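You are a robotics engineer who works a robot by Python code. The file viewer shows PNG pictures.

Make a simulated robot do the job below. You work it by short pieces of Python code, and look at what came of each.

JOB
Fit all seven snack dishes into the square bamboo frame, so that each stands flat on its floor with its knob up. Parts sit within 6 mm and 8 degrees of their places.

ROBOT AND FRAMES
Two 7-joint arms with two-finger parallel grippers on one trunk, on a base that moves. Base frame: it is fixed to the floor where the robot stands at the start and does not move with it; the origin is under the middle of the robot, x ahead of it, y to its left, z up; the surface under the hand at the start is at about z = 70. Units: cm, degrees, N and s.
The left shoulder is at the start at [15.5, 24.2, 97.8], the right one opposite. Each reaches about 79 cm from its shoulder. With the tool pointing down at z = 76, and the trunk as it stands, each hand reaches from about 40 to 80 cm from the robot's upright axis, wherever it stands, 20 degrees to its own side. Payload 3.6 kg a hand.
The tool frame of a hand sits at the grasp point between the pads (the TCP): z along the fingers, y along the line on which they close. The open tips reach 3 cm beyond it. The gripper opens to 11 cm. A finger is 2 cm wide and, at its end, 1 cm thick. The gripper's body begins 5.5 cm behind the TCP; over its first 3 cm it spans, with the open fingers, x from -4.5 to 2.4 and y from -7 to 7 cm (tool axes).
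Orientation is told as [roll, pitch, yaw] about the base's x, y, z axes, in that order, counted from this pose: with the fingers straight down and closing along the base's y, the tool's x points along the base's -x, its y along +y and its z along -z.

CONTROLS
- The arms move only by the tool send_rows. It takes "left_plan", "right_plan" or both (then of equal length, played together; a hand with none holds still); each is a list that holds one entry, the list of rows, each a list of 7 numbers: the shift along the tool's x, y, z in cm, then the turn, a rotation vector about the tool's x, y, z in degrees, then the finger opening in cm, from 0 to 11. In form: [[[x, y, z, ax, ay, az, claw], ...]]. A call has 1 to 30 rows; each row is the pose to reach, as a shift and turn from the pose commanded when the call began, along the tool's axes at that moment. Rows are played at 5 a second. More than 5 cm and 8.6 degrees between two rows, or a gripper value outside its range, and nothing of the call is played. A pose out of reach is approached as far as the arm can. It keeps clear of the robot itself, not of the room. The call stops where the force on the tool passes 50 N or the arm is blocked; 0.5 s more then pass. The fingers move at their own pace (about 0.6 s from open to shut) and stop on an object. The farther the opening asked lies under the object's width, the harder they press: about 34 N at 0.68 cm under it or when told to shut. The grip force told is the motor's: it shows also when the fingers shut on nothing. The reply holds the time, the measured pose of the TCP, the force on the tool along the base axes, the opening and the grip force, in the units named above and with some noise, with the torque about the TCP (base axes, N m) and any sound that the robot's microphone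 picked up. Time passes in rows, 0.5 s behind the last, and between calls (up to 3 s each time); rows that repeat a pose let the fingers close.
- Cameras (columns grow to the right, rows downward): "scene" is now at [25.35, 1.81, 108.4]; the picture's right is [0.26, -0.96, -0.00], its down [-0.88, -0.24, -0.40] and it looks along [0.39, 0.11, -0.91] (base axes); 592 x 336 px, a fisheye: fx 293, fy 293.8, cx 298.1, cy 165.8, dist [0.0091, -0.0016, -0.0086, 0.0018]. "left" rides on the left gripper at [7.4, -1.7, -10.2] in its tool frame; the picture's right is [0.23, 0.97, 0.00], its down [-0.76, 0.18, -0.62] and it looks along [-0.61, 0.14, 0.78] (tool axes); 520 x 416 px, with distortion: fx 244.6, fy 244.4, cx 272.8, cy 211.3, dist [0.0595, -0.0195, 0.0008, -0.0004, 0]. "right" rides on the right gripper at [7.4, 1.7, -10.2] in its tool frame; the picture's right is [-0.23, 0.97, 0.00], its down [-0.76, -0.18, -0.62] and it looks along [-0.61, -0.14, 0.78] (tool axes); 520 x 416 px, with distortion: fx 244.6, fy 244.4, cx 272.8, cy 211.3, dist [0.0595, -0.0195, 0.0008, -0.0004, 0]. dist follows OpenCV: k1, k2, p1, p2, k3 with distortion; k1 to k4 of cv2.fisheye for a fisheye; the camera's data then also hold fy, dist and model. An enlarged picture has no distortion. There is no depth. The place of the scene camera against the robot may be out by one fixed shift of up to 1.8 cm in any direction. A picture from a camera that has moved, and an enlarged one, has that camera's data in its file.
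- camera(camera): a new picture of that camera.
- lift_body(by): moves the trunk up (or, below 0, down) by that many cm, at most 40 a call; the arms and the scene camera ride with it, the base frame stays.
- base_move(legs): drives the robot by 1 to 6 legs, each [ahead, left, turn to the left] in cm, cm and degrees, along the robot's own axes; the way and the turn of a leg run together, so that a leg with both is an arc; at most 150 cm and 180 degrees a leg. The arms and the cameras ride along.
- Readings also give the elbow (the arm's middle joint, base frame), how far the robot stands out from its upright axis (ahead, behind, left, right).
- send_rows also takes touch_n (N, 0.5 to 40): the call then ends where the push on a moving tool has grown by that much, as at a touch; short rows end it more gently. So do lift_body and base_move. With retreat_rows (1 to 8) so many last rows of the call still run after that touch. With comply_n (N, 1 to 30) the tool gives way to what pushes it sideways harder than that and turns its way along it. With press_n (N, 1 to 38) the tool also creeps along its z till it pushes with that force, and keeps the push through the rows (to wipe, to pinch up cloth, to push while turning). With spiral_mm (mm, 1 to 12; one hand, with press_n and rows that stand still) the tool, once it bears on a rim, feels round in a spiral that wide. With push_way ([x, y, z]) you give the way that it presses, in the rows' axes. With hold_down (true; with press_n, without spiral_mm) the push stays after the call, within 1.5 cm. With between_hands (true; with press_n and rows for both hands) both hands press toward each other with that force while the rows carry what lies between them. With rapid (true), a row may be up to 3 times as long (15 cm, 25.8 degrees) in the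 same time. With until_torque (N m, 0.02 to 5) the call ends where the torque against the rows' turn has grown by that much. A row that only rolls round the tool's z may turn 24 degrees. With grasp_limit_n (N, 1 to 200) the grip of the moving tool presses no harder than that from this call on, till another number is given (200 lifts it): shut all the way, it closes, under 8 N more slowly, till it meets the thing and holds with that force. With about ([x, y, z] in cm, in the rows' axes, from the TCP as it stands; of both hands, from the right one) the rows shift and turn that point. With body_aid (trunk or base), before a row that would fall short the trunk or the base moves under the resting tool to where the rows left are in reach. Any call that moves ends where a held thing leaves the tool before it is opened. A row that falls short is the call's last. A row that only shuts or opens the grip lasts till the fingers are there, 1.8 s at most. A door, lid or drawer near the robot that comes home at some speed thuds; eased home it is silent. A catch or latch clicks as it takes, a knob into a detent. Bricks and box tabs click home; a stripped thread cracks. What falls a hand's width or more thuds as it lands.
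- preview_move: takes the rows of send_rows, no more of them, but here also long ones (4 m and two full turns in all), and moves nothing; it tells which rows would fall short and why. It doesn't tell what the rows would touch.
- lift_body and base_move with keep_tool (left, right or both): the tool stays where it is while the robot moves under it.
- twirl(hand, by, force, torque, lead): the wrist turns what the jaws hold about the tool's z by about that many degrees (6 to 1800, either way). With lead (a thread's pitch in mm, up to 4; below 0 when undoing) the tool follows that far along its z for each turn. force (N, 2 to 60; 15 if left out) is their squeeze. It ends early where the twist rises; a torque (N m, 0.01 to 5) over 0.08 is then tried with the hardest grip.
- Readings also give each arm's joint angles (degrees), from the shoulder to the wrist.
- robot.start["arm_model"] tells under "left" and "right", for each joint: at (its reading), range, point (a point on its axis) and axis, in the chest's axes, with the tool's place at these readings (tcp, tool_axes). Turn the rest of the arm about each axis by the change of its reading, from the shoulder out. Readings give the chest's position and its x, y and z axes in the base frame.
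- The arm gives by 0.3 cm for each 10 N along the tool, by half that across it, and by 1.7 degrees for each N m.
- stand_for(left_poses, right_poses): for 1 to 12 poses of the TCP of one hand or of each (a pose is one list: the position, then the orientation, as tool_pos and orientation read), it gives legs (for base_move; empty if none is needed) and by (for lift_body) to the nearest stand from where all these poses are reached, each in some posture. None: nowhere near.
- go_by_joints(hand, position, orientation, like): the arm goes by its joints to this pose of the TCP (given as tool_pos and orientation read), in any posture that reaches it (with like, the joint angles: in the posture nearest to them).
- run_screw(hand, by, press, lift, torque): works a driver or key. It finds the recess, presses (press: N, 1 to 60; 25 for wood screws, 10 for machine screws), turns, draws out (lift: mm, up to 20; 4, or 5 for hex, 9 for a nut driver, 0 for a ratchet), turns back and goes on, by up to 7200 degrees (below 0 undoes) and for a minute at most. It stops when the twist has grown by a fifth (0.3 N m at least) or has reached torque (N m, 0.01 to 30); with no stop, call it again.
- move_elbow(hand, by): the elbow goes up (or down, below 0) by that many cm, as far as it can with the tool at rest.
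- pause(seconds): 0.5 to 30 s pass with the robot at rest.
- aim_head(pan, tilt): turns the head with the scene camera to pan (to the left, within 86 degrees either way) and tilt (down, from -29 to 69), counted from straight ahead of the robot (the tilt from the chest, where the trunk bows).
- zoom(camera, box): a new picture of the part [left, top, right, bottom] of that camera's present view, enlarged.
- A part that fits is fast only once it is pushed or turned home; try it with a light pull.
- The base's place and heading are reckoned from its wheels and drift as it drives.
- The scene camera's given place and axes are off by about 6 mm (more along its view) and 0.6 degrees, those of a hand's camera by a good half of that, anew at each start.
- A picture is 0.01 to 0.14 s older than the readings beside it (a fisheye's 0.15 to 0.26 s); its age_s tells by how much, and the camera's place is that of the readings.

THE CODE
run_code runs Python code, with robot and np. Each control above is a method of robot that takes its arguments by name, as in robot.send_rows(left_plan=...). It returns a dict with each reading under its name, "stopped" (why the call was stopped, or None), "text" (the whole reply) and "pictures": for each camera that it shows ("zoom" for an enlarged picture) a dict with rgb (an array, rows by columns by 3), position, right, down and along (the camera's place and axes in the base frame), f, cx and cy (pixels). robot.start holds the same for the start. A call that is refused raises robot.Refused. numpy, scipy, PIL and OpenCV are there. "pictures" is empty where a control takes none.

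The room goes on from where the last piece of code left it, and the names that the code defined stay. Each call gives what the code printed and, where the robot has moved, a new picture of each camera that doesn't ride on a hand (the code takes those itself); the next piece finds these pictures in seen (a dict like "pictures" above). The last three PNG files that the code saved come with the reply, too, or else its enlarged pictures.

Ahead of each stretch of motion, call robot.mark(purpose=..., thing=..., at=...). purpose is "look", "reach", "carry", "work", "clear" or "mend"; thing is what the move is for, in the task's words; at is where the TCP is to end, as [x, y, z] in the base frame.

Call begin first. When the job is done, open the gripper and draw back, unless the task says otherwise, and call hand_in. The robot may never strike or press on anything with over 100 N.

Request:
begin()

```text
The code runs in /workdir/runs/start0.
time_s: 0.0
left_tool_pos: [46.92, 17.37, 96.29]
left_orientation: [0.1, 0.0, 0.0]
left_force: [-0.7, -0.6, -0.5]
left_torque: [0.0, 0.0, 0.03]
left_grip_width: 11.01
left_grip_force: 0.2
left_joint angles: [144.1, 44.3, -93.0, 116.8, 159.6, -119.5, 114.3]
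left_elbow: [36.09, 43.63, 110.24]
right_tool_pos: [40.19, -24.38, 96.33]
right_orientation: [0.0, 0.0, 0.0]
right_force: [0.6, 0.0, 0.3]
right_torque: [0.01, -0.02, 0.01]
right_grip_width: 10.96
right_grip_force: 0.0
right_joint angles: [131.2, 60.4, -71.0, 131.2, -112.3, 140.2, -156.2]
right_elbow: [32.13, -49.69, 104.38]
trunk travel left (down, up): [-9.8, 66.5]
robot x, y, heading: [-0.07, 0.13, -0.1]
stands out: [52.6, 27.2, 50.2, 56.7]
chest position: [13.78, 0.05, 98.48]
chest axes: [[0.9245, 0.0, -0.3812], [0.0, 1.0, 0.0], [0.3812, 0.0, 0.9245]]
head pan, tilt: [15.2, 66.1]
at 0 s; pictures: scene
```

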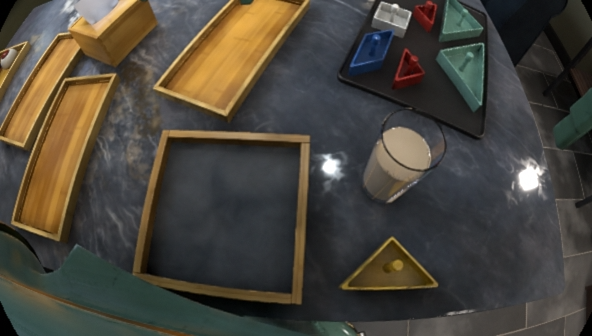

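```python
import cv2, json
from PIL import Image
print(robot.start.keys())
print(robot.start['arm_model'])
p=robot.start['pictures']['scene']
print({k:v for k,v in p.items() if k!='rgb'})
def save(p,name,s=1):
    a=p['rgb'] if isinstance(p,dict) else p
    a=np.asarray(a,dtype=np.uint8)
    if s!=1: a=cv2.resize(a,None,fx=s,fy=s,interpolation=cv2.INTER_CUBIC)
    Image.fromarray(a).save(name)
save(p,'s0.png',2.5)
z1=robot.zoom(camera='scene',box=[330,0,500,140])['pictures']['zoom']
z2=robot.zoom(camera='scene',box=[120,110,330,320])['pictures']['zoom']
print({k:v for k,v in z1.items() if k!='rgb'}, z1['rgb'].shape)
save(z1,'z1.png');save(z2,'z2.png')
```

```text
dict_keys(['stopped', 'text', 'time_s', 'left_tool_pos', 'left_orientation', 'left_force', 'left_torque', 'left_grip_width', 'left_grip_force', 'left_joint angles', 'left_elbow', 'right_tool_pos', 'right_orientation', 'right_force', 'right_torque', 'right_grip_width', 'right_grip_force', 'right_joint angles', 'right_elbow', 'trunk travel left (down, up)', 'robot x, y, heading', 'stands out', 'chest position', 'chest axes', 'head pan, tilt', 'pictures', 'arm_model'])
{'left': {'at': [144.14, 44.31, -92.96, 116.76, 159.64, -119.47, 114.27], 'range': [[-66.0, 170.0], [-23.0, 147.0], [-147.0, 147.0], [2.0, 144.0], [-164.0, 164.0], [-164.0, 164.0], [-172.0, 172.0]], 'point': [[1.92, 17.37, 0.01], [1.92, 24.17, 0.01], [5.84, 30.71, 5.44], [16.3, 43.89, 19.67], [19.95, 35.99, 23.88], [24.13, 17.33, 28.13], [26.23, 17.33, 23.05]], 'axis': [[0.0, -1.0, 0.0], [-0.8109, 0.0, 0.5852], [-0.4188, -0.6986, -0.5802], [0.7887, 0.0369, -0.6137], [-0.2134, 0.9526, -0.2169], [-0.9207, 0.3555, 0.161], [-0.3815, 0.0003, 0.9244]], 'slides': [False, False, False, False, False, False, False], 'tcp': [31.38, 17.33, 10.57], 'tool_axes':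 [[-0.9244, -0.0007, -0.3815], [-0.0005, 1.0, -0.0006], [0.3815, -0.0003, -0.9244]]}, 'right': {'at': [131.22, 60.39, -71.01, 131.22, -112.33, 140.23, -156.22], 'range': [[-66.0, 170.0], [-23.0, 147.0], [-147.0, 147.0], [2.0, 144.0], [-164.0, 164.0], [-164.0, 164.0], [-172.0, 172.0]], 'point': [[1.92, -17.36, 0.01], [1.92, -24.17, 0.01], [5.4, -32.31, 3.06], [14.68, -49.93, 12.47], [16.81, -42.42, 18.17], [17.96, -24.32, 25.55], [20.06, -24.32, 20.47]], 'axis': [[0.0, -1.0, 0.0], [0.6595, 0.0, -0.7517], [0.3714, -0.8694, 0.3259], [-0.8363, -0.1607, 0.5242], [0.0587, 0.9244, 0.377], [-0.1322, 0.7924, -0.5955], [0.3812, 0.0, -0.9245]], 'slides': [False, False, False, False, False, False, False], 'tcp': [25.21, -24.32, 7.99], 'tool_axes': [[-0.9245, -0.0001, -0.3812], [0.0, 1.0, 0.0], [0.3812, 0.0, -0.9245]]}}
{'position': array([ 25.35,   1.81, 108.4 ]), 'right': array([ 2.625e-01, -9.649e-01, -2.000e-04]), 'down': array([-0.8824, -0.24  , -0.4046]), 'along': array([ 0.3903,  0.1064, -0.9145]), 'f': 293.0, 'cx': 298.1, 'cy': 165.8, 'fy': 293.8, 'dist': array([ 0.0091, -0.0016, -0.0086,  0.0018]), 'model': 'fisheye', 'age_s': 0.242}
{'position': array([ 25.35,   1.81, 108.4 ]), 'right': array([ 2.625e-01, -9.649e-01, -2.000e-04]), 'down': array([-0.8824, -0.24  , -0.4046]), 'along': array([ 0.3903,  0.1064, -0.9145]), 'f': 702.9, 'cx': -77.2, 'cy': 600.9, 'age_s': 0.242} (592, 592, 3)
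at 0 s; pictures: s0.png, z1.png, z2.png
```

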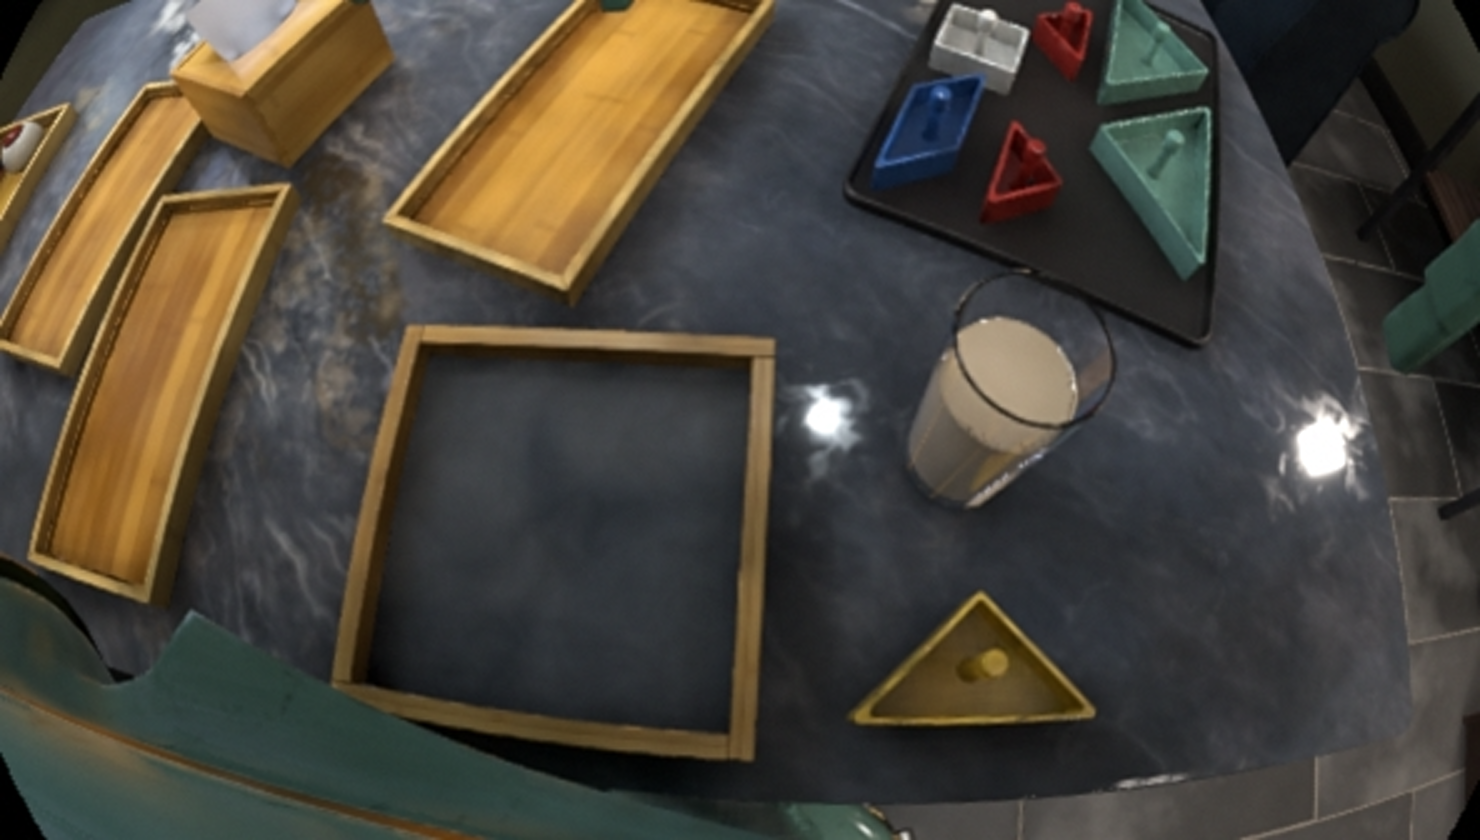

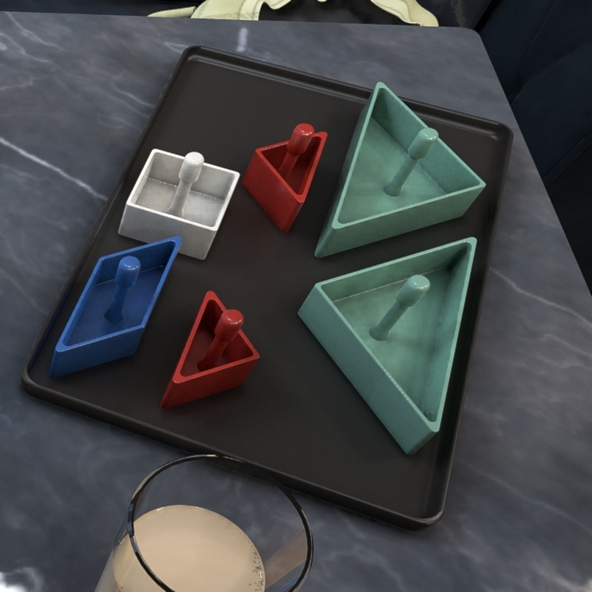

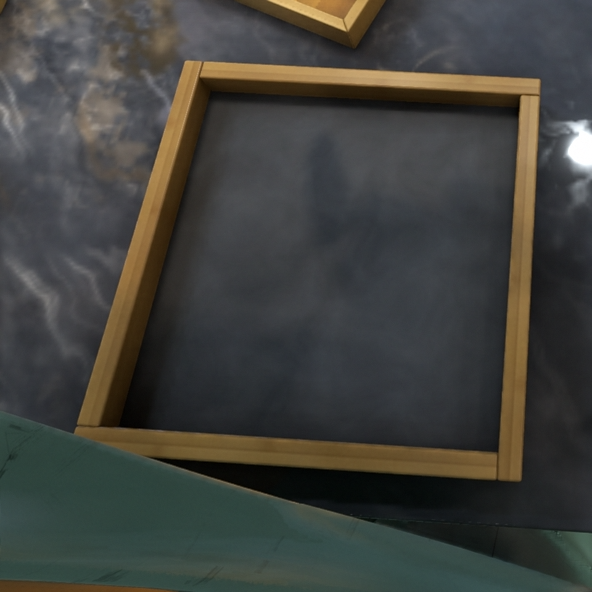

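```python
L0=robot.camera(camera='left')['pictures']['left']
R0=robot.camera(camera='right')['pictures']['right']
def info(p): print({k:v for k,v in p.items() if k!='rgb'}, p['rgb'].shape)
info(L0);info(R0)
save(L0,'L0.png',2);save(R0,'R0.png',2)
```

```text
{'position': array([ 39.44,  15.57, 106.4 ]), 'right': array([-2.280e-01,  9.737e-01,  5.000e-04]), 'down': array([0.7614, 0.178 , 0.6233]), 'along': array([ 0.6068,  0.1426, -0.7819]), 'f': 244.6, 'cx': 272.8, 'cy': 211.3, 'fy': 244.4, 'dist': array([ 0.0595, -0.0195,  0.0008, -0.0004,  0.    ]), 'model': 'radial', 'age_s': 0.039} (416, 520, 3)
{'position': array([ 32.89, -22.6 , 106.19]), 'right': array([0.2275, 0.9738, 0.0018]), 'down': array([ 0.7627, -0.1794,  0.6214]), 'along': array([ 0.6054, -0.1399, -0.7835]), 'f': 244.6, 'cx': 272.8, 'cy': 211.3, 'fy': 244.4, 'dist': array([ 0.0595, -0.0195,  0.0008, -0.0004,  0.    ]), 'model': 'radial', 'age_s': 0.05} (416, 520, 3)
at 0 s; pictures: L0.png, R0.png
```

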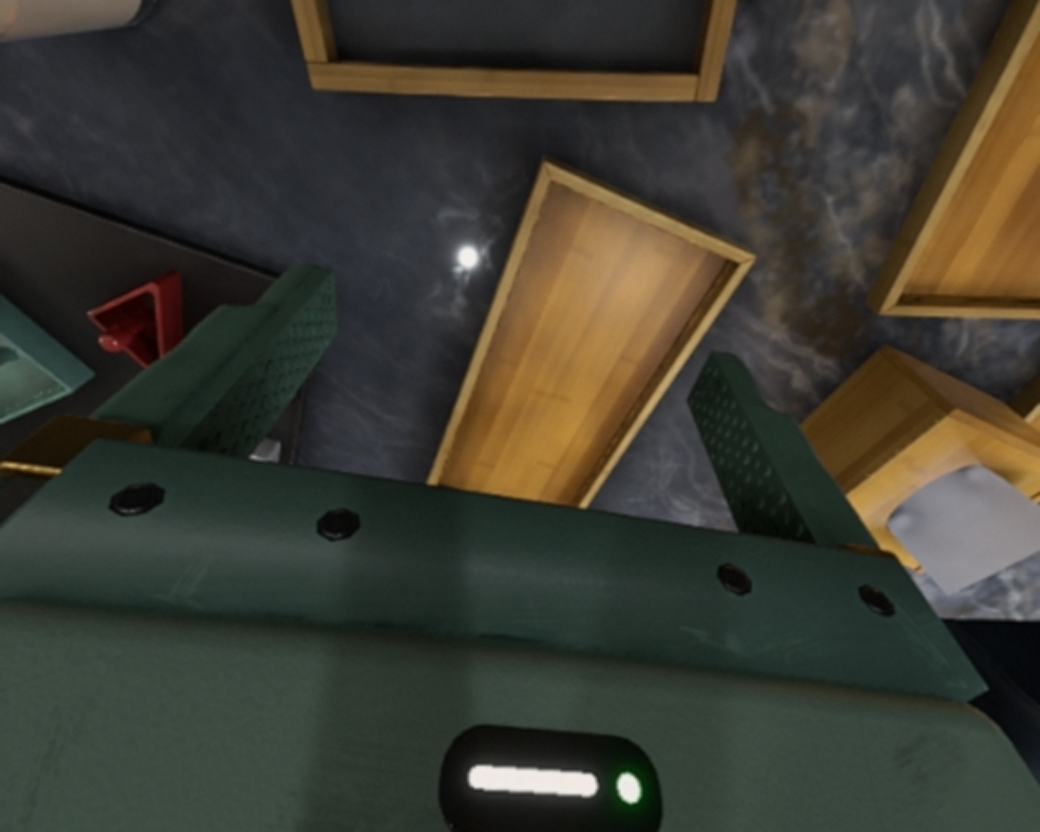

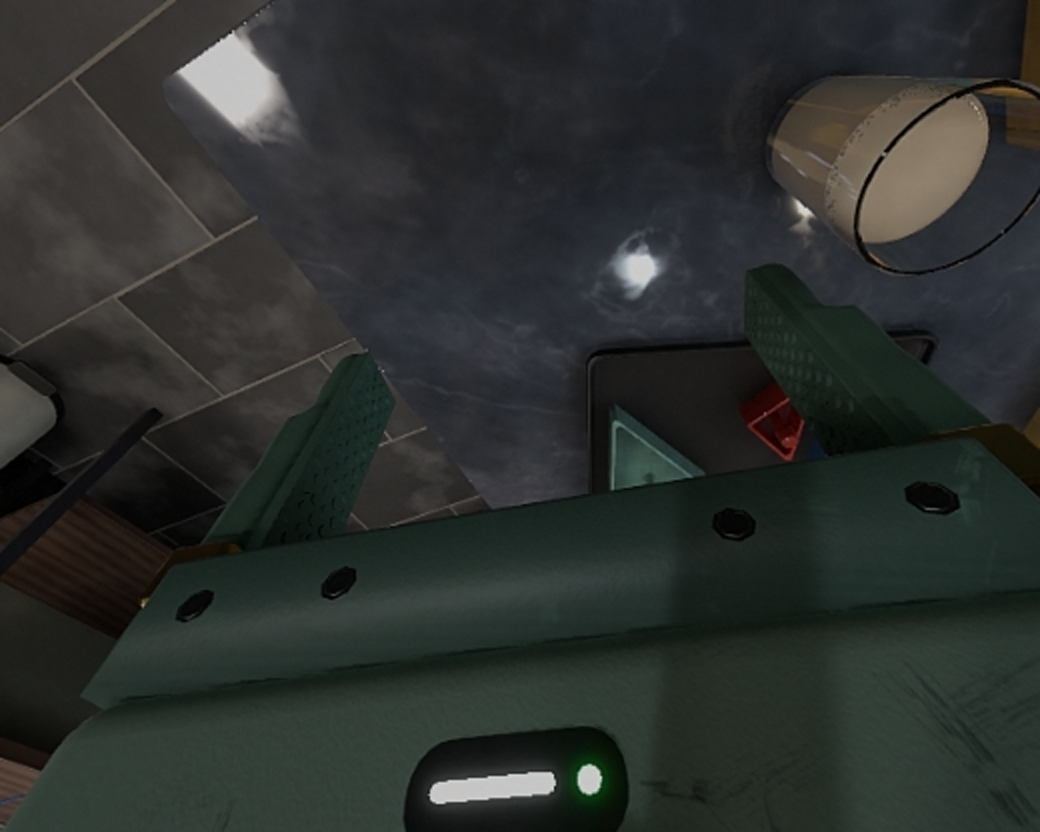

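```python
from scipy.spatial.transform import Rotation as Rot
from scipy.optimize import least_squares
def camR(p):
    M=np.stack([p['right'],p['down'],p['along']],1).astype(float)
    U,_,Vt=np.linalg.svd(M); return U@Vt
def norm_uv(p,uv):
    uv=np.asarray(uv,float).reshape(-1,2)
    K=np.array([[p['f'],0,p['cx']],[0,p.get('fy',p['f']),p['cy']],[0,0,1.]])
    if p.get('model')=='fisheye':
        return cv2.fisheye.undistortPoints(uv.reshape(-1,1,2),K,np.array(p['dist'],float)).reshape(-1,2)
    if p.get('model')=='radial':
        return cv2.undistortPoints(uv.reshape(-1,1,2),K,np.array(p['dist'],float)).reshape(-1,2)
    return (uv-[p['cx'],p['cy']])/p['f']
def rays(p,uv):
    n=norm_uv(p,uv); d=np.c_[n,np.ones(len(n))]@camR(p).T
    return d/np.linalg.norm(d,axis=1,keepdims=True)
def onz(p,uv,z):
    d=rays(p,uv); o=np.array(p['position'],float)
    return o+d*((z-o[2])/d[:,2])[:,None]
def proj(p,P):
    P=np.asarray(P,float).reshape(-1,3)
    c=(P-np.array(p['position']))@camR(p)
    K=np.array([[p['f'],0,p['cx']],[0,p.get('fy',p['f']),p['cy']],[0,0,1.]])
    if p.get('model')=='fisheye':
        return cv2.fisheye.projectPoints(c.reshape(-1,1,3),np.zeros(3),np.zeros(3),K,np.array(p['dist'],float))[0].reshape(-1,2)
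    if p.get('model')=='radial':
        return cv2.projectPoints(c.reshape(-1,1,3),np.zeros(3),np.zeros(3),K,np.array(p['dist'],float))[0].reshape(-1,2)
    return c[:,:2]/c[:,2:]*p['f']+[p['cx'],p['cy']]
def tri(obs):
    A=np.zeros((3,3));b=np.zeros(3);L=[]
    for p,uv in obs:
        d=rays(p,uv)[0];o=np.array(p['position'],float);M=np.eye(3)-np.outer(d,d);A+=M;b+=M@o;L.append((M,o))
    X=np.linalg.solve(A,b)
    return X,[np.linalg.norm(M@(X-o)) for M,o in L]
def zoom(cam,box): return robot.zoom(camera=cam,box=[float(b) for b in box])['pictures']['zoom']
np.set_printoptions(precision=2,suppress=True,linewidth=160)
S0=robot.start['pictures']['scene']
zL=zoom('left',[130,0,390,140]); info(zL); save(zL,'a.png',2)
save(z2,'b.png',2)
zy=zoom('scene',[335,210,445,320]); info(zy); save(zy,'c.png',2)
```

```text
{'position': array([ 39.44,  15.57, 106.4 ]), 'right': array([-0.23,  0.97,  0.  ]), 'down': array([0.76, 0.18, 0.62]), 'along': array([ 0.61,  0.14, -0.78]), 'f': 498.3, 'cx': 284.7, 'cy': 429.9, 'age_s': 0.039} (417, 520, 3)
{'position': array([ 25.35,   1.81, 108.4 ]), 'right': array([ 0.26, -0.96, -0.  ]), 'down': array([-0.88, -0.24, -0.4 ]), 'along': array([ 0.39,  0.11, -0.91]), 'f': 1217.9, 'cx': -153.1, 'cy': -185.7, 'age_s': 0.242} (592, 592, 3)
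at 0 s; pictures: a.png, b.png, c.png
```

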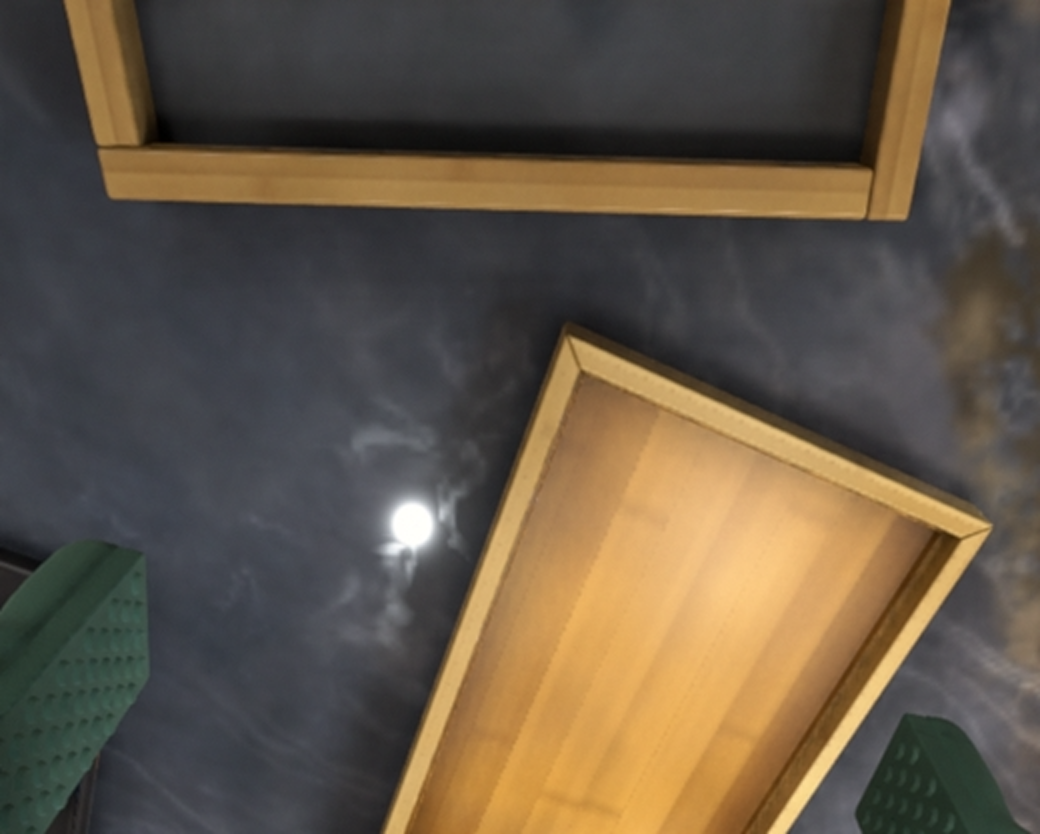

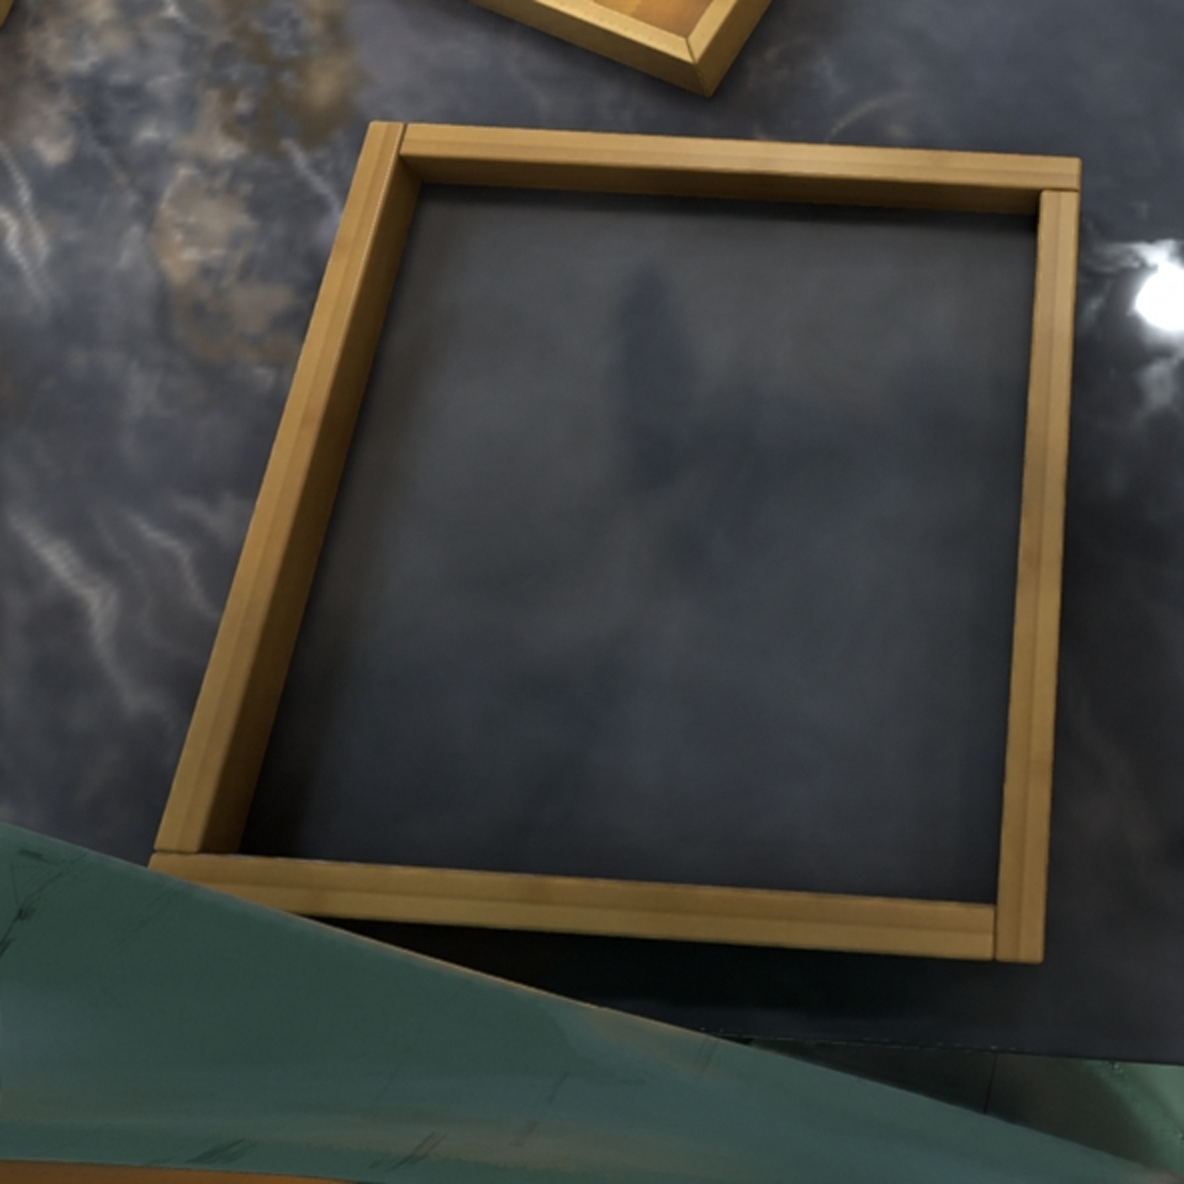

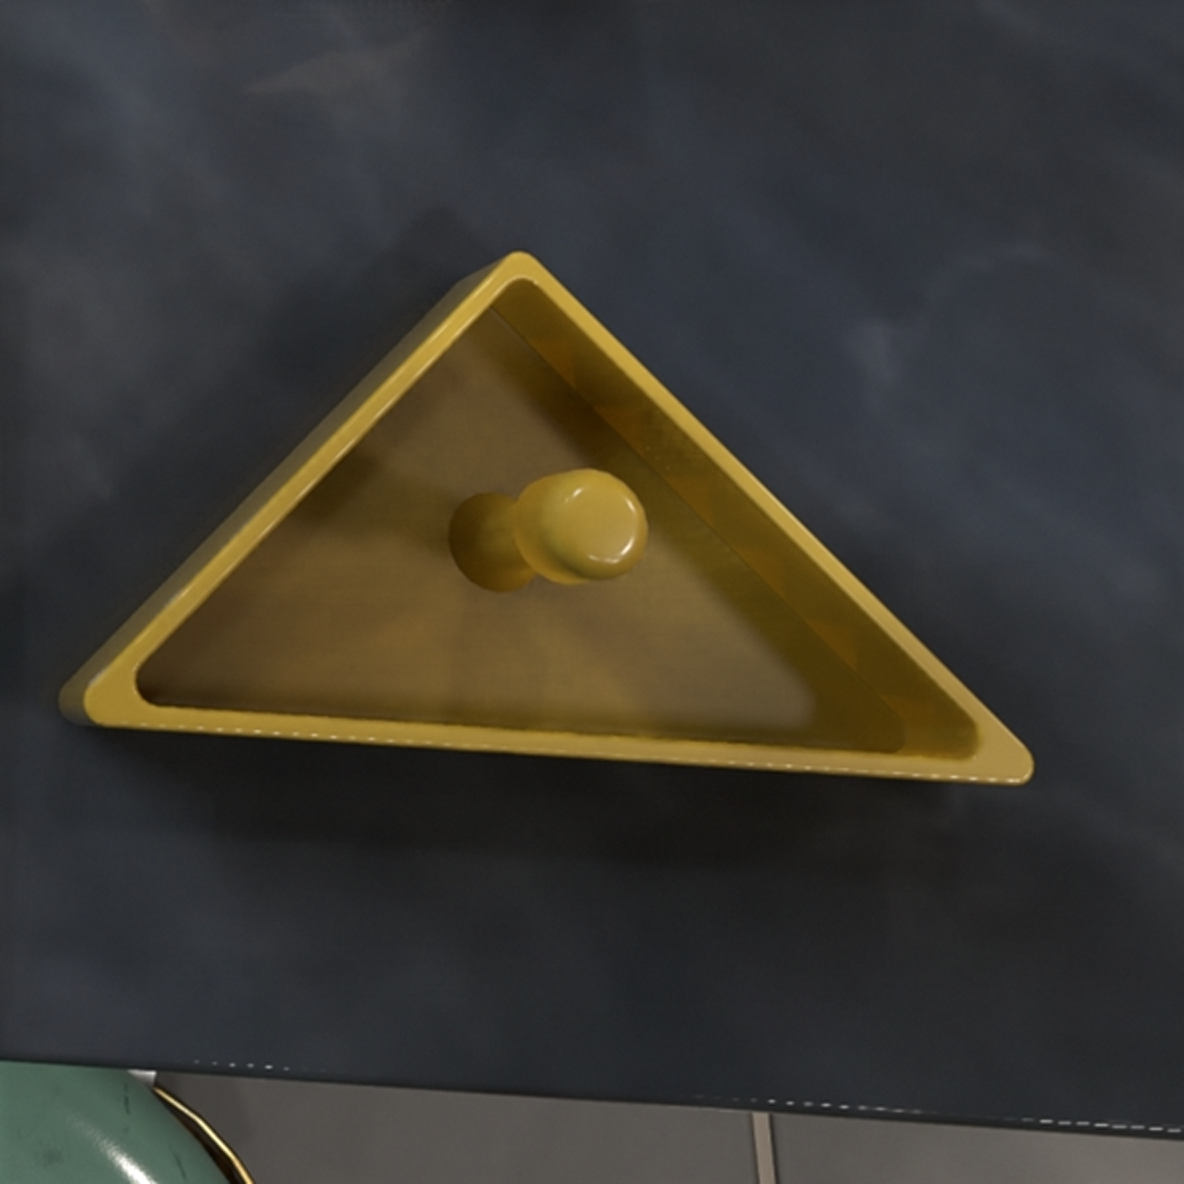

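```python
h=lambda *a: (np.array(a,float)+.5)/2-.5
for a,b in [((908,220),(370,122)),((107,198),(1081,158)),((873,168),(400,153)),((142,146),(1042,191)),((567,333),(695,65)),((581,371),(687,38)),((567,321),(709,97))]:
    print(tri([(zL,h(*a)),(z2,h(*b))]))
for z in (70,72,73):
    P=onz(z2,h((400,153),(1042,191),(996,905),(200,852)),z); print(z,P,[np.linalg.norm(P[i]-P[i-1]) for i in range(4)])
    P=onz(zL,h((873,168),(142,146)),z); print(P,np.linalg.norm(P[0]-P[1]))
print(onz(zy,h((519,243),(55,724),(1062,788)),73))
print(onz(zy,h((497,541)),70.4),onz(zy,h((594,524)),76))
print('knobs',onz(z1,[(194,157),(304,129),(428,133),(130,262),(233,316),(419,281)],76.5))
print('glass',onz(S0,[(384,183)],70),onz(S0,[(414,140)],82),onz(S0,[(414,140)],84), tri([(S0,(414,140)),(R0,(478,88))]))
```

```text
(array([40.18, 25.45, 74.97]), [np.float64(0.47079179794455966), np.float64(0.4707917979445543)])
(array([44.36,  4.93, 75.56]), [np.float64(0.5302010036811079), np.float64(0.5302010036811037)])
(array([39.34, 23.99, 75.21]), [np.float64(0.4476292830053405), np.float64(0.44762928300532906)])
(array([43.07,  5.76, 75.4 ]), [np.float64(0.4973661146545415), np.float64(0.4973661146545422)])
(array([44.93, 17.21, 74.5 ]), [np.float64(0.49893060317688354), np.float64(0.4989306031768882)])
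(array([45.83, 17.84, 74.44]), [np.float64(0.4962017870420176), np.float64(0.49620178704201645)])
(array([44.96, 17.21, 72.64]), [np.float64(0.49229198782503475), np.float64(0.49229198782503647)])
70 [[41.21 27.88 70.  ]
 [45.46  6.75 70.  ]
 [24.45  2.4  70.  ]
 [20.08 23.4  70.  ]] [np.float64(21.602624803161927), np.float64(21.559074022648716), np.float64(21.456026067072486), np.float64(21.449175649112693)]
[[39.7  25.01 70.  ]
 [44.15  3.63 70.  ]] 21.83678151964651
72 [[40.38 26.52 72.  ]
 [44.41  6.49 72.  ]
 [24.5   2.37 72.  ]
 [20.35 22.27 72.  ]] [np.float64(20.477488094663908), np.float64(20.436205583969095), np.float64(20.33852470941246), np.float64(20.332031084054737)]
[[39.68 24.49 72.  ]
 [43.89  4.29 72.  ]] 20.63695835922638
73 [[39.97 25.84 73.  ]
 [43.89  6.36 73.  ]
 [24.52  2.35 73.  ]
 [20.49 21.71 73.  ]] [np.float64(19.914919740414906), np.float64(19.874771364629286), np.float64(19.77977403058245), np.float64(19.773458801525763)]
[[39.67 24.23 73.  ]
 [43.76  4.62 73.  ]] 20.037046779016308
[[ 34.29  -7.97  73.  ]
 [ 26.4   -2.85  73.  ]
 [ 29.12 -15.76  73.  ]]
[[30.57 -8.94 70.4 ]] [[30.32 -8.5  76.  ]]
knobs [[ 76.12  -3.72  76.5 ]
 [ 81.17 -10.88  76.5 ]
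 [ 83.01 -19.32  76.5 ]
 [ 64.95  -0.95  76.5 ]
 [ 62.06  -7.63  76.5 ]
 [ 68.03 -18.52  76.5 ]]
glass [[42.38 -6.35 70.  ]] [[42.87 -6.46 82.  ]] [[41.54 -5.83 84.  ]] (array([42.29, -6.34, 82.44]), [np.float64(0.2469913891875745), np.float64(0.24699138918757793)])
at 0 s; pictures: none, as the robot has not moved
```

```python
R_DOWN=np.diag([-1.,1,-1])
def Rori(o): return Rot.from_euler('xyz',o,degrees=True).as_matrix()@R_DOWN
def ori_of(R): return Rot.from_matrix(R@R_DOWN.T).as_euler('xyz',degrees=True)
st=robot.start
def rel(p0,R0_,p,R,g):
    return list(R0_.T@(np.array(p,float)-p0))+list(Rot.from_matrix(R0_.T@R).as_rotvec(degrees=True))+[g]
def prev(hand,poses,st_=None):
    s=st_ or st
    p0=np.array(s[hand+'_tool_pos']);Q=Rori(s[hand+'_orientation'])
    rows=[[float(x) for x in rel(p0,Q,p[:3],Rori(p[3:]),5)] for p in poses]
    return robot.preview_move(**{hand+'_plan':[rows]})
for hand,p in [('right',[30,-10,77,0,0,0]),('right',[30,-10,77,0,0,90]),('right',[32,12,77,0,0,90]),('right',[25,15,77,0,0,90]),('left',[25,15,77,0,0,0]),('left',[25,15,77,0,0,-90]),('right',[83,-21,77,0,0,0]),('right',[76,-5,77,0,0,0]),('left',[76,-5,77,0,0,0])]:
    r=prev(hand,[p]); print(hand,p,r['text'])
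print(r.keys())
print(robot.stand_for(right_poses=[[30,-10,77,0,0,0],[83,-21,77,0,0,0],[25,15,77,0,0,60],[36,20,77,0,0,60]])['text'])
```

```text
right [30, -10, 77, 0, 0, 0] right hand would fall short: row 1 (row 1: joint 4 at its end (1 is at the shoulder); short by 17.2 cm and 0.0 degrees; the last pose is in reach with the trunk moved by 10.0 cm; with body_aid the robot looks for a place from which the rows are in reach)
right [30, -10, 77, 0, 0, 90] right hand would fall short: row 1 (row 1: joint 4 at its end (1 is at the shoulder); short by 17.1 cm and 58.0 degrees; the last pose is in reach with the trunk moved by 10.0 cm; with body_aid the robot looks for a place from which the rows are in reach)
right [32, 12, 77, 0, 0, 90] every row is in reach
right [25, 15, 77, 0, 0, 90] right hand would fall short: row 1 (row 1: the arm would meet the robot's body; short by 22.7 cm and 44.0 degrees; the last pose is in reach with the trunk moved by 10.0 cm; with body_aid the robot looks for a place from which the rows are in reach)
left [25, 15, 77, 0, 0, 0] left hand would fall short: row 1 (row 1: joint 4 at its end (1 is at the shoulder); short by 15.7 cm and 0.0 degrees; the last pose is in reach with the trunk moved by 15.0 cm; with body_aid the robot looks for a place from which the rows are in reach)
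left [25, 15, 77, 0, 0, -90] left hand would fall short: row 1 (row 1: joint 4 at its end (1 is at the shoulder); short by 16.1 cm and 49.0 degrees; the last pose is in reach with the trunk moved by 15.0 cm; with body_aid the robot looks for a place from which the rows are in reach)
right [83, -21, 77, 0, 0, 0] right hand would fall short: row 1 (row 1: joint 7 at its end (1 is at the shoulder); short by 16.9 cm and 0.0 degrees; no clear posture reaches the last pose from here; it does with the base 20.0 cm ahead and 0.0 to the left; with body_aid the robot looks for a place from which the rows are in reach)
right [76, -5, 77, 0, 0, 0] right hand would fall short: row 1 (row 1: joint 7 at its end (1 is at the shoulder); short by 6.2 cm and 0.0 degrees; no clear posture reaches the last pose from here; it does with the base 10.0 cm ahead and 0.0 to the left; it does with the tool turned by [21.0, -21.0, 0.0] degrees about the base axes; with body_aid the robot looks for a place from which the rows are in reach)
left [76, -5, 77, 0, 0, 0] left hand would fall short: row 1 (row 1: the arm is stretched; short by 7.8 cm and 0.0 degrees; no clear posture reaches the last pose from here; it does with the base 20.0 cm ahead and 0.0 to the left; with body_aid the robot looks for a place from which the rows are in reach)
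dict_keys(['stopped', 'text', 'left hand would fall short', 'pictures'])
legs: [[7.5, -15.0, 0.0], [0.0, 0.0, 60.0]]
by: 20.0
at 0 s; pictures: scene
```

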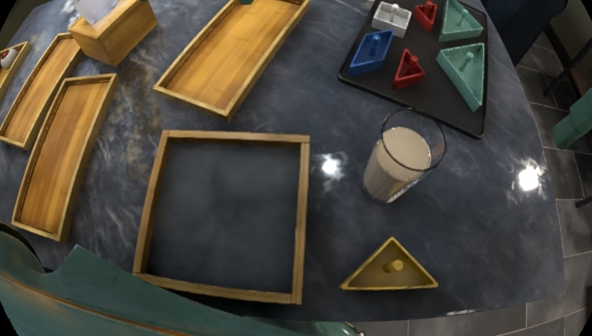

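```python
za=zoom('scene',[342,20,430,100]); zb=zoom('scene',[415,30,500,115]); zc=zoom('scene',[365,0,490,50])
save(za,'a.png',2);save(zb,'b.png',2);save(zc,'c.png',2)
for p in (za,zb,zc): info(p)
```

```text
{'position': array([ 25.35,   1.81, 108.4 ]), 'right': array([ 0.26, -0.96, -0.  ]), 'down': array([-0.88, -0.24, -0.4 ]), 'along': array([ 0.39,  0.11, -0.91]), 'f': 1571.8, 'cx': -241.1, 'cy': 935.2, 'age_s': 0.242} (592, 592, 3)
{'position': array([ 25.35,   1.81, 108.4 ]), 'right': array([ 0.26, -0.96, -0.  ]), 'down': array([-0.88, -0.24, -0.4 ]), 'along': array([ 0.39,  0.11, -0.91]), 'f': 1239.6, 'cx': -527.4, 'cy': 785.4, 'age_s': 0.242} (592, 592, 3)
{'position': array([ 25.35,   1.81, 108.4 ]), 'right': array([ 0.26, -0.96, -0.  ]), 'down': array([-0.88, -0.24, -0.4 ]), 'along': array([ 0.39,  0.11, -0.91]), 'f': 927.3, 'cx': -227.2, 'cy': 845.0, 'age_s': 0.242} (592, 592, 3)
at 0 s; pictures: a.png, b.png, c.png
```

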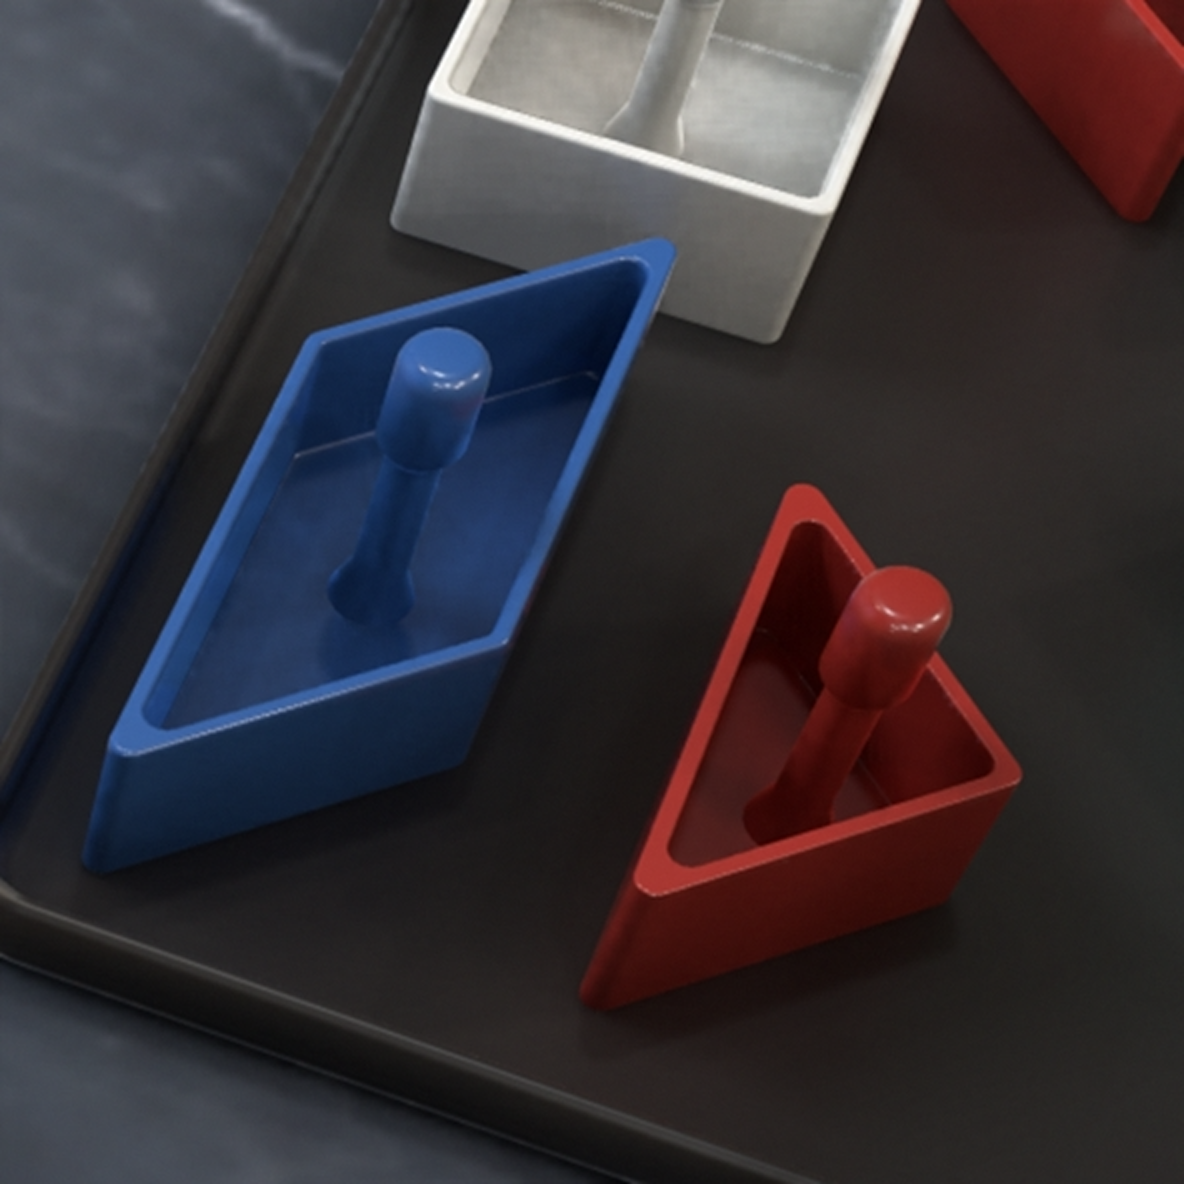

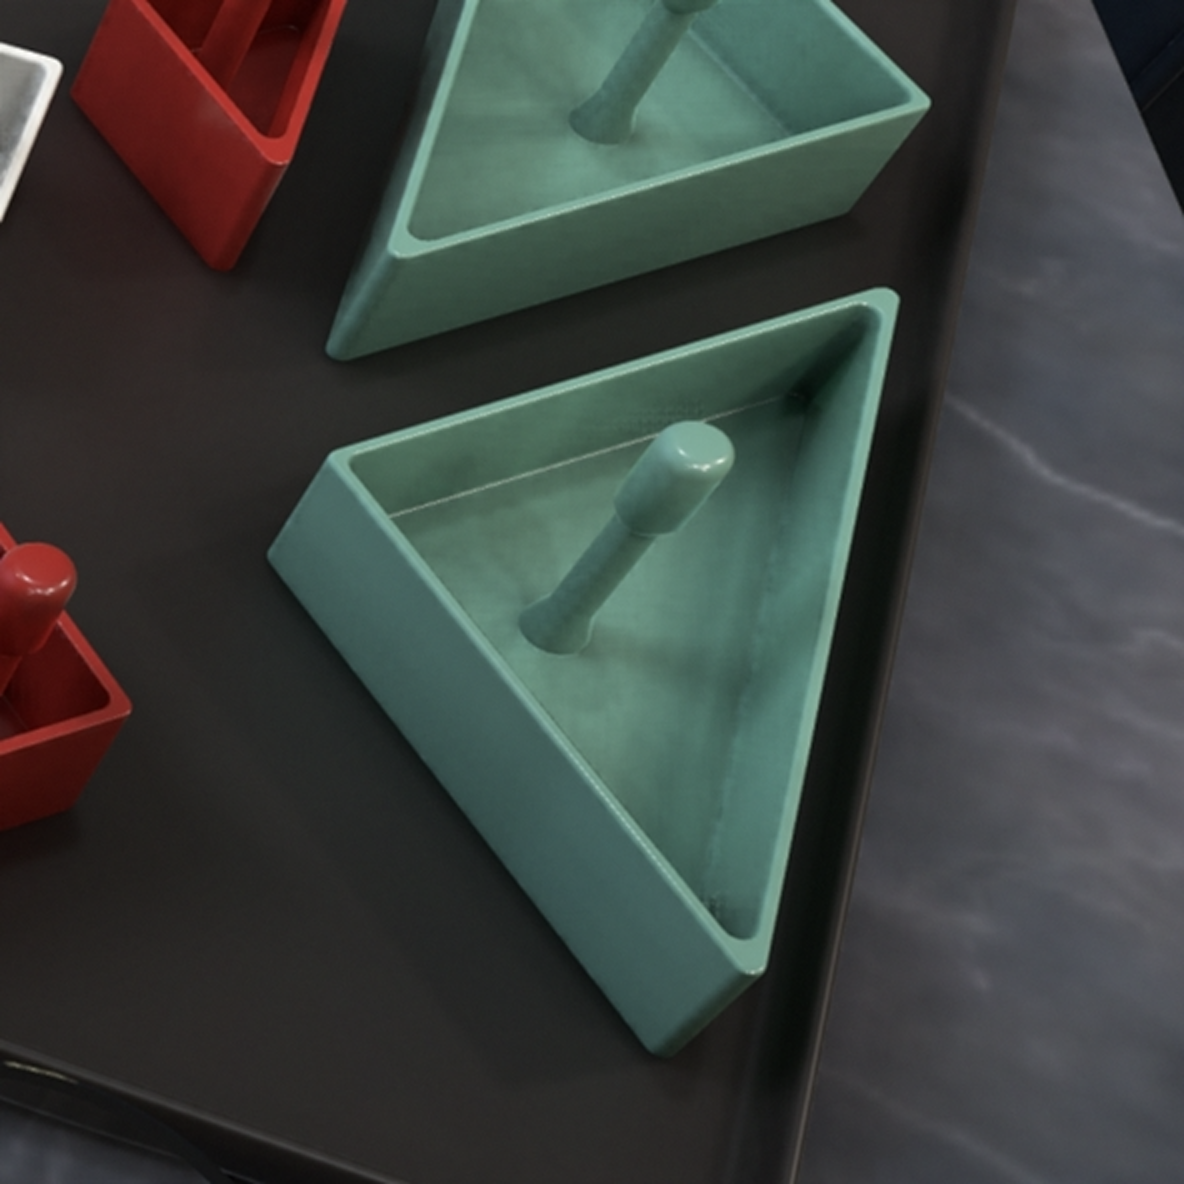

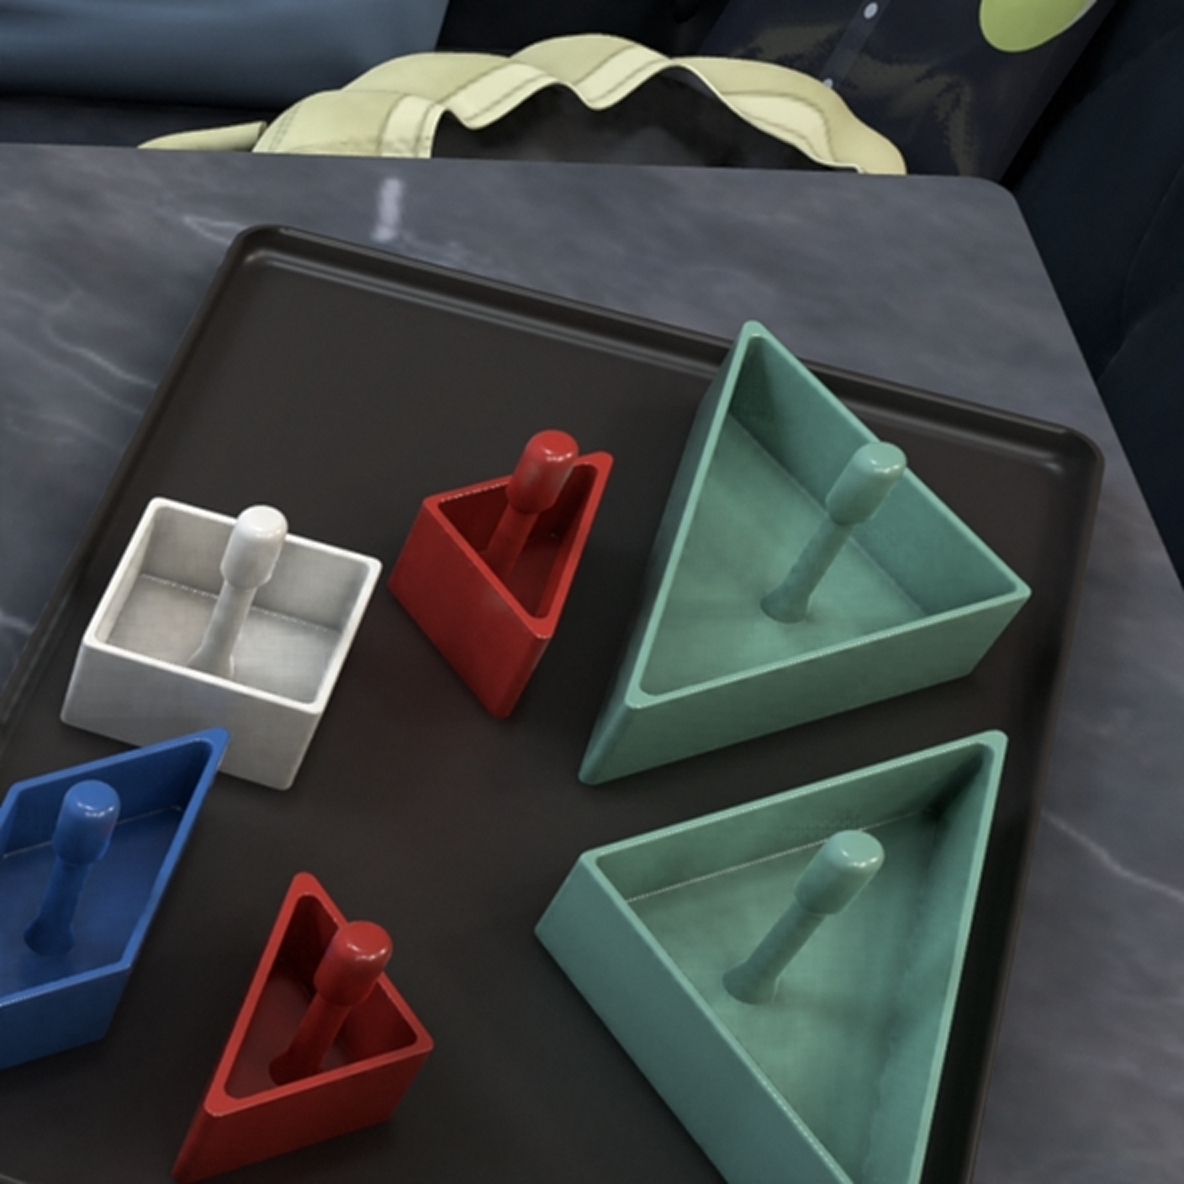

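```python
def height(p,uvb,uvt,z0):
    B=onz(p,uvb,z0)[0]
    r=least_squares(lambda x:(proj(p,B+[0,0,x[0]])[0]-uvt),[3.])
    return B,r.x[0],r.fun
for p,b,t in [(za,(770,343),(822,211)),(za,(600,1009),(655,895)),(zb,(342,360),(402,255)),(zb,(662,1056),(752,973)),(zb,(556,623),(700,449)),(za,(371,593),(447,358)),(zc,(785,600),(882,460))]:
    print(height(p,h(*b),h(*t),70.3))
Z=73.6
for n,p,c in [('blue',za,[(100,765),(503,648),(685,228),(310,335)]),('r1',za,[(622,905),(1028,780),(800,462)]),('g1',zb,[(328,452),(760,1000),(903,280)]),('g2',zc,[(620,712),(1033,595),(748,308)]),('r2',zc,[(421,499),(546,648),(617,447)]),('w',zc,[(82,644),(320,714),(383,560),(153,496)])]:
    P=onz(p,h(*c),Z)[:,:2]; print(n,P.mean(0),[ (round(np.linalg.norm(P[i]-P[i-1]),2), round(np.degrees(np.arctan2(*(P[i]-P[i-1])[::-1])),1)) for i in range(len(P))]); print(P)
print('table',onz(S0,[(300,321),(450,315),(560,294),(555,200),(520,80)],70))
print(height(z2,h(421,182),h(400,153),70.3))
a=z2['rgb'].astype(float); save(np.clip((a-30)*3.5,0,255),'a.png',1)
```

```text
(array([74.37, -6.74, 70.3 ]), np.float64(2.4807316990446355), array([1.93, 0.83]))
(array([59.61, -5.77, 70.3 ]), np.float64(2.4995532468262733), array([-0.12, -0.06]))
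(array([ 76.86, -15.18,  70.3 ]), np.float64(2.4928511760568943), array([1.28, 0.77]))
(array([ 60.01, -21.66,  70.3 ]), np.float64(2.479504596578642), array([-0.39, -0.42]))
(array([ 70.39, -19.68,  70.3 ]), np.float64(4.376767876090631), array([-2.17, -1.71]))
(array([67.01, -1.12, 70.3 ]), np.float64(4.500167124980797), array([-0.44, -0.14]))
(array([ 86.41, -20.54,  70.3 ]), np.float64(4.2821181551356196), array([-2.21, -1.43]))
blue [65.68 -1.03] [(np.float64(9.44), np.float64(170.9)), (np.float64(6.45), np.float64(-54.7)), (np.float64(9.59), np.float64(-9.2)), (np.float64(6.58), np.float64(126.1))]
[[59.12  2.36]
 [62.85 -2.9 ]
 [72.32 -4.44]
 [68.44  0.87]]
r1 [62.86 -7.46] [(np.float64(9.31), np.float64(170.5)), (np.float64(6.53), np.float64(-54.5)), (np.float64(6.59), np.float64(35.1))]
[[ 58.54  -5.18]
 [ 62.33 -10.49]
 [ 67.73  -6.71]]
g1 [ 68.69 -19.74] [(np.float64(13.37), np.float64(125.7)), (np.float64(13.56), np.float64(-145.4)), (np.float64(19.23), np.float64(-9.4))]
[[ 69.81 -13.56]
 [ 58.64 -21.26]
 [ 77.62 -24.41]]
g2 [ 84.34 -19.03] [(np.float64(19.39), np.float64(170.7)), (np.float64(13.38), np.float64(-54.5)), (np.float64(13.76), np.float64(34.3))]
[[ 75.38 -14.36]
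 [ 83.14 -25.25]
 [ 94.51 -17.49]]
r2 [ 82.3  -11.57] [(np.float64(6.58), np.float64(125.8)), (np.float64(6.6), np.float64(-145.1)), (np.float64(9.39), np.float64(-9.5))]
[[ 82.82  -8.53]
 [ 77.4  -12.32]
 [ 86.67 -13.87]]
w [77.06 -3.87] [(np.float64(6.78), np.float64(171.2)), (np.float64(6.63), np.float64(-99.1)), (np.float64(6.78), np.float64(-9.3)), (np.float64(6.69), np.float64(80.9))]
[[74.24 -0.07]
 [73.19 -6.62]
 [79.88 -7.71]
 [80.94 -1.11]]
table [[ 21.3    0.47  70.  ]
 [ 25.7  -19.64  70.  ]
 [ 30.46 -43.06  70.  ]
 [ 47.52 -41.08  70.  ]
 [ 74.74 -35.84  70.  ]]
(array([40.26, 26.52, 70.3 ]), np.float64(1.7652389231615304), array([-1.22,  1.07]))
at 0 s; pictures: a.png
```

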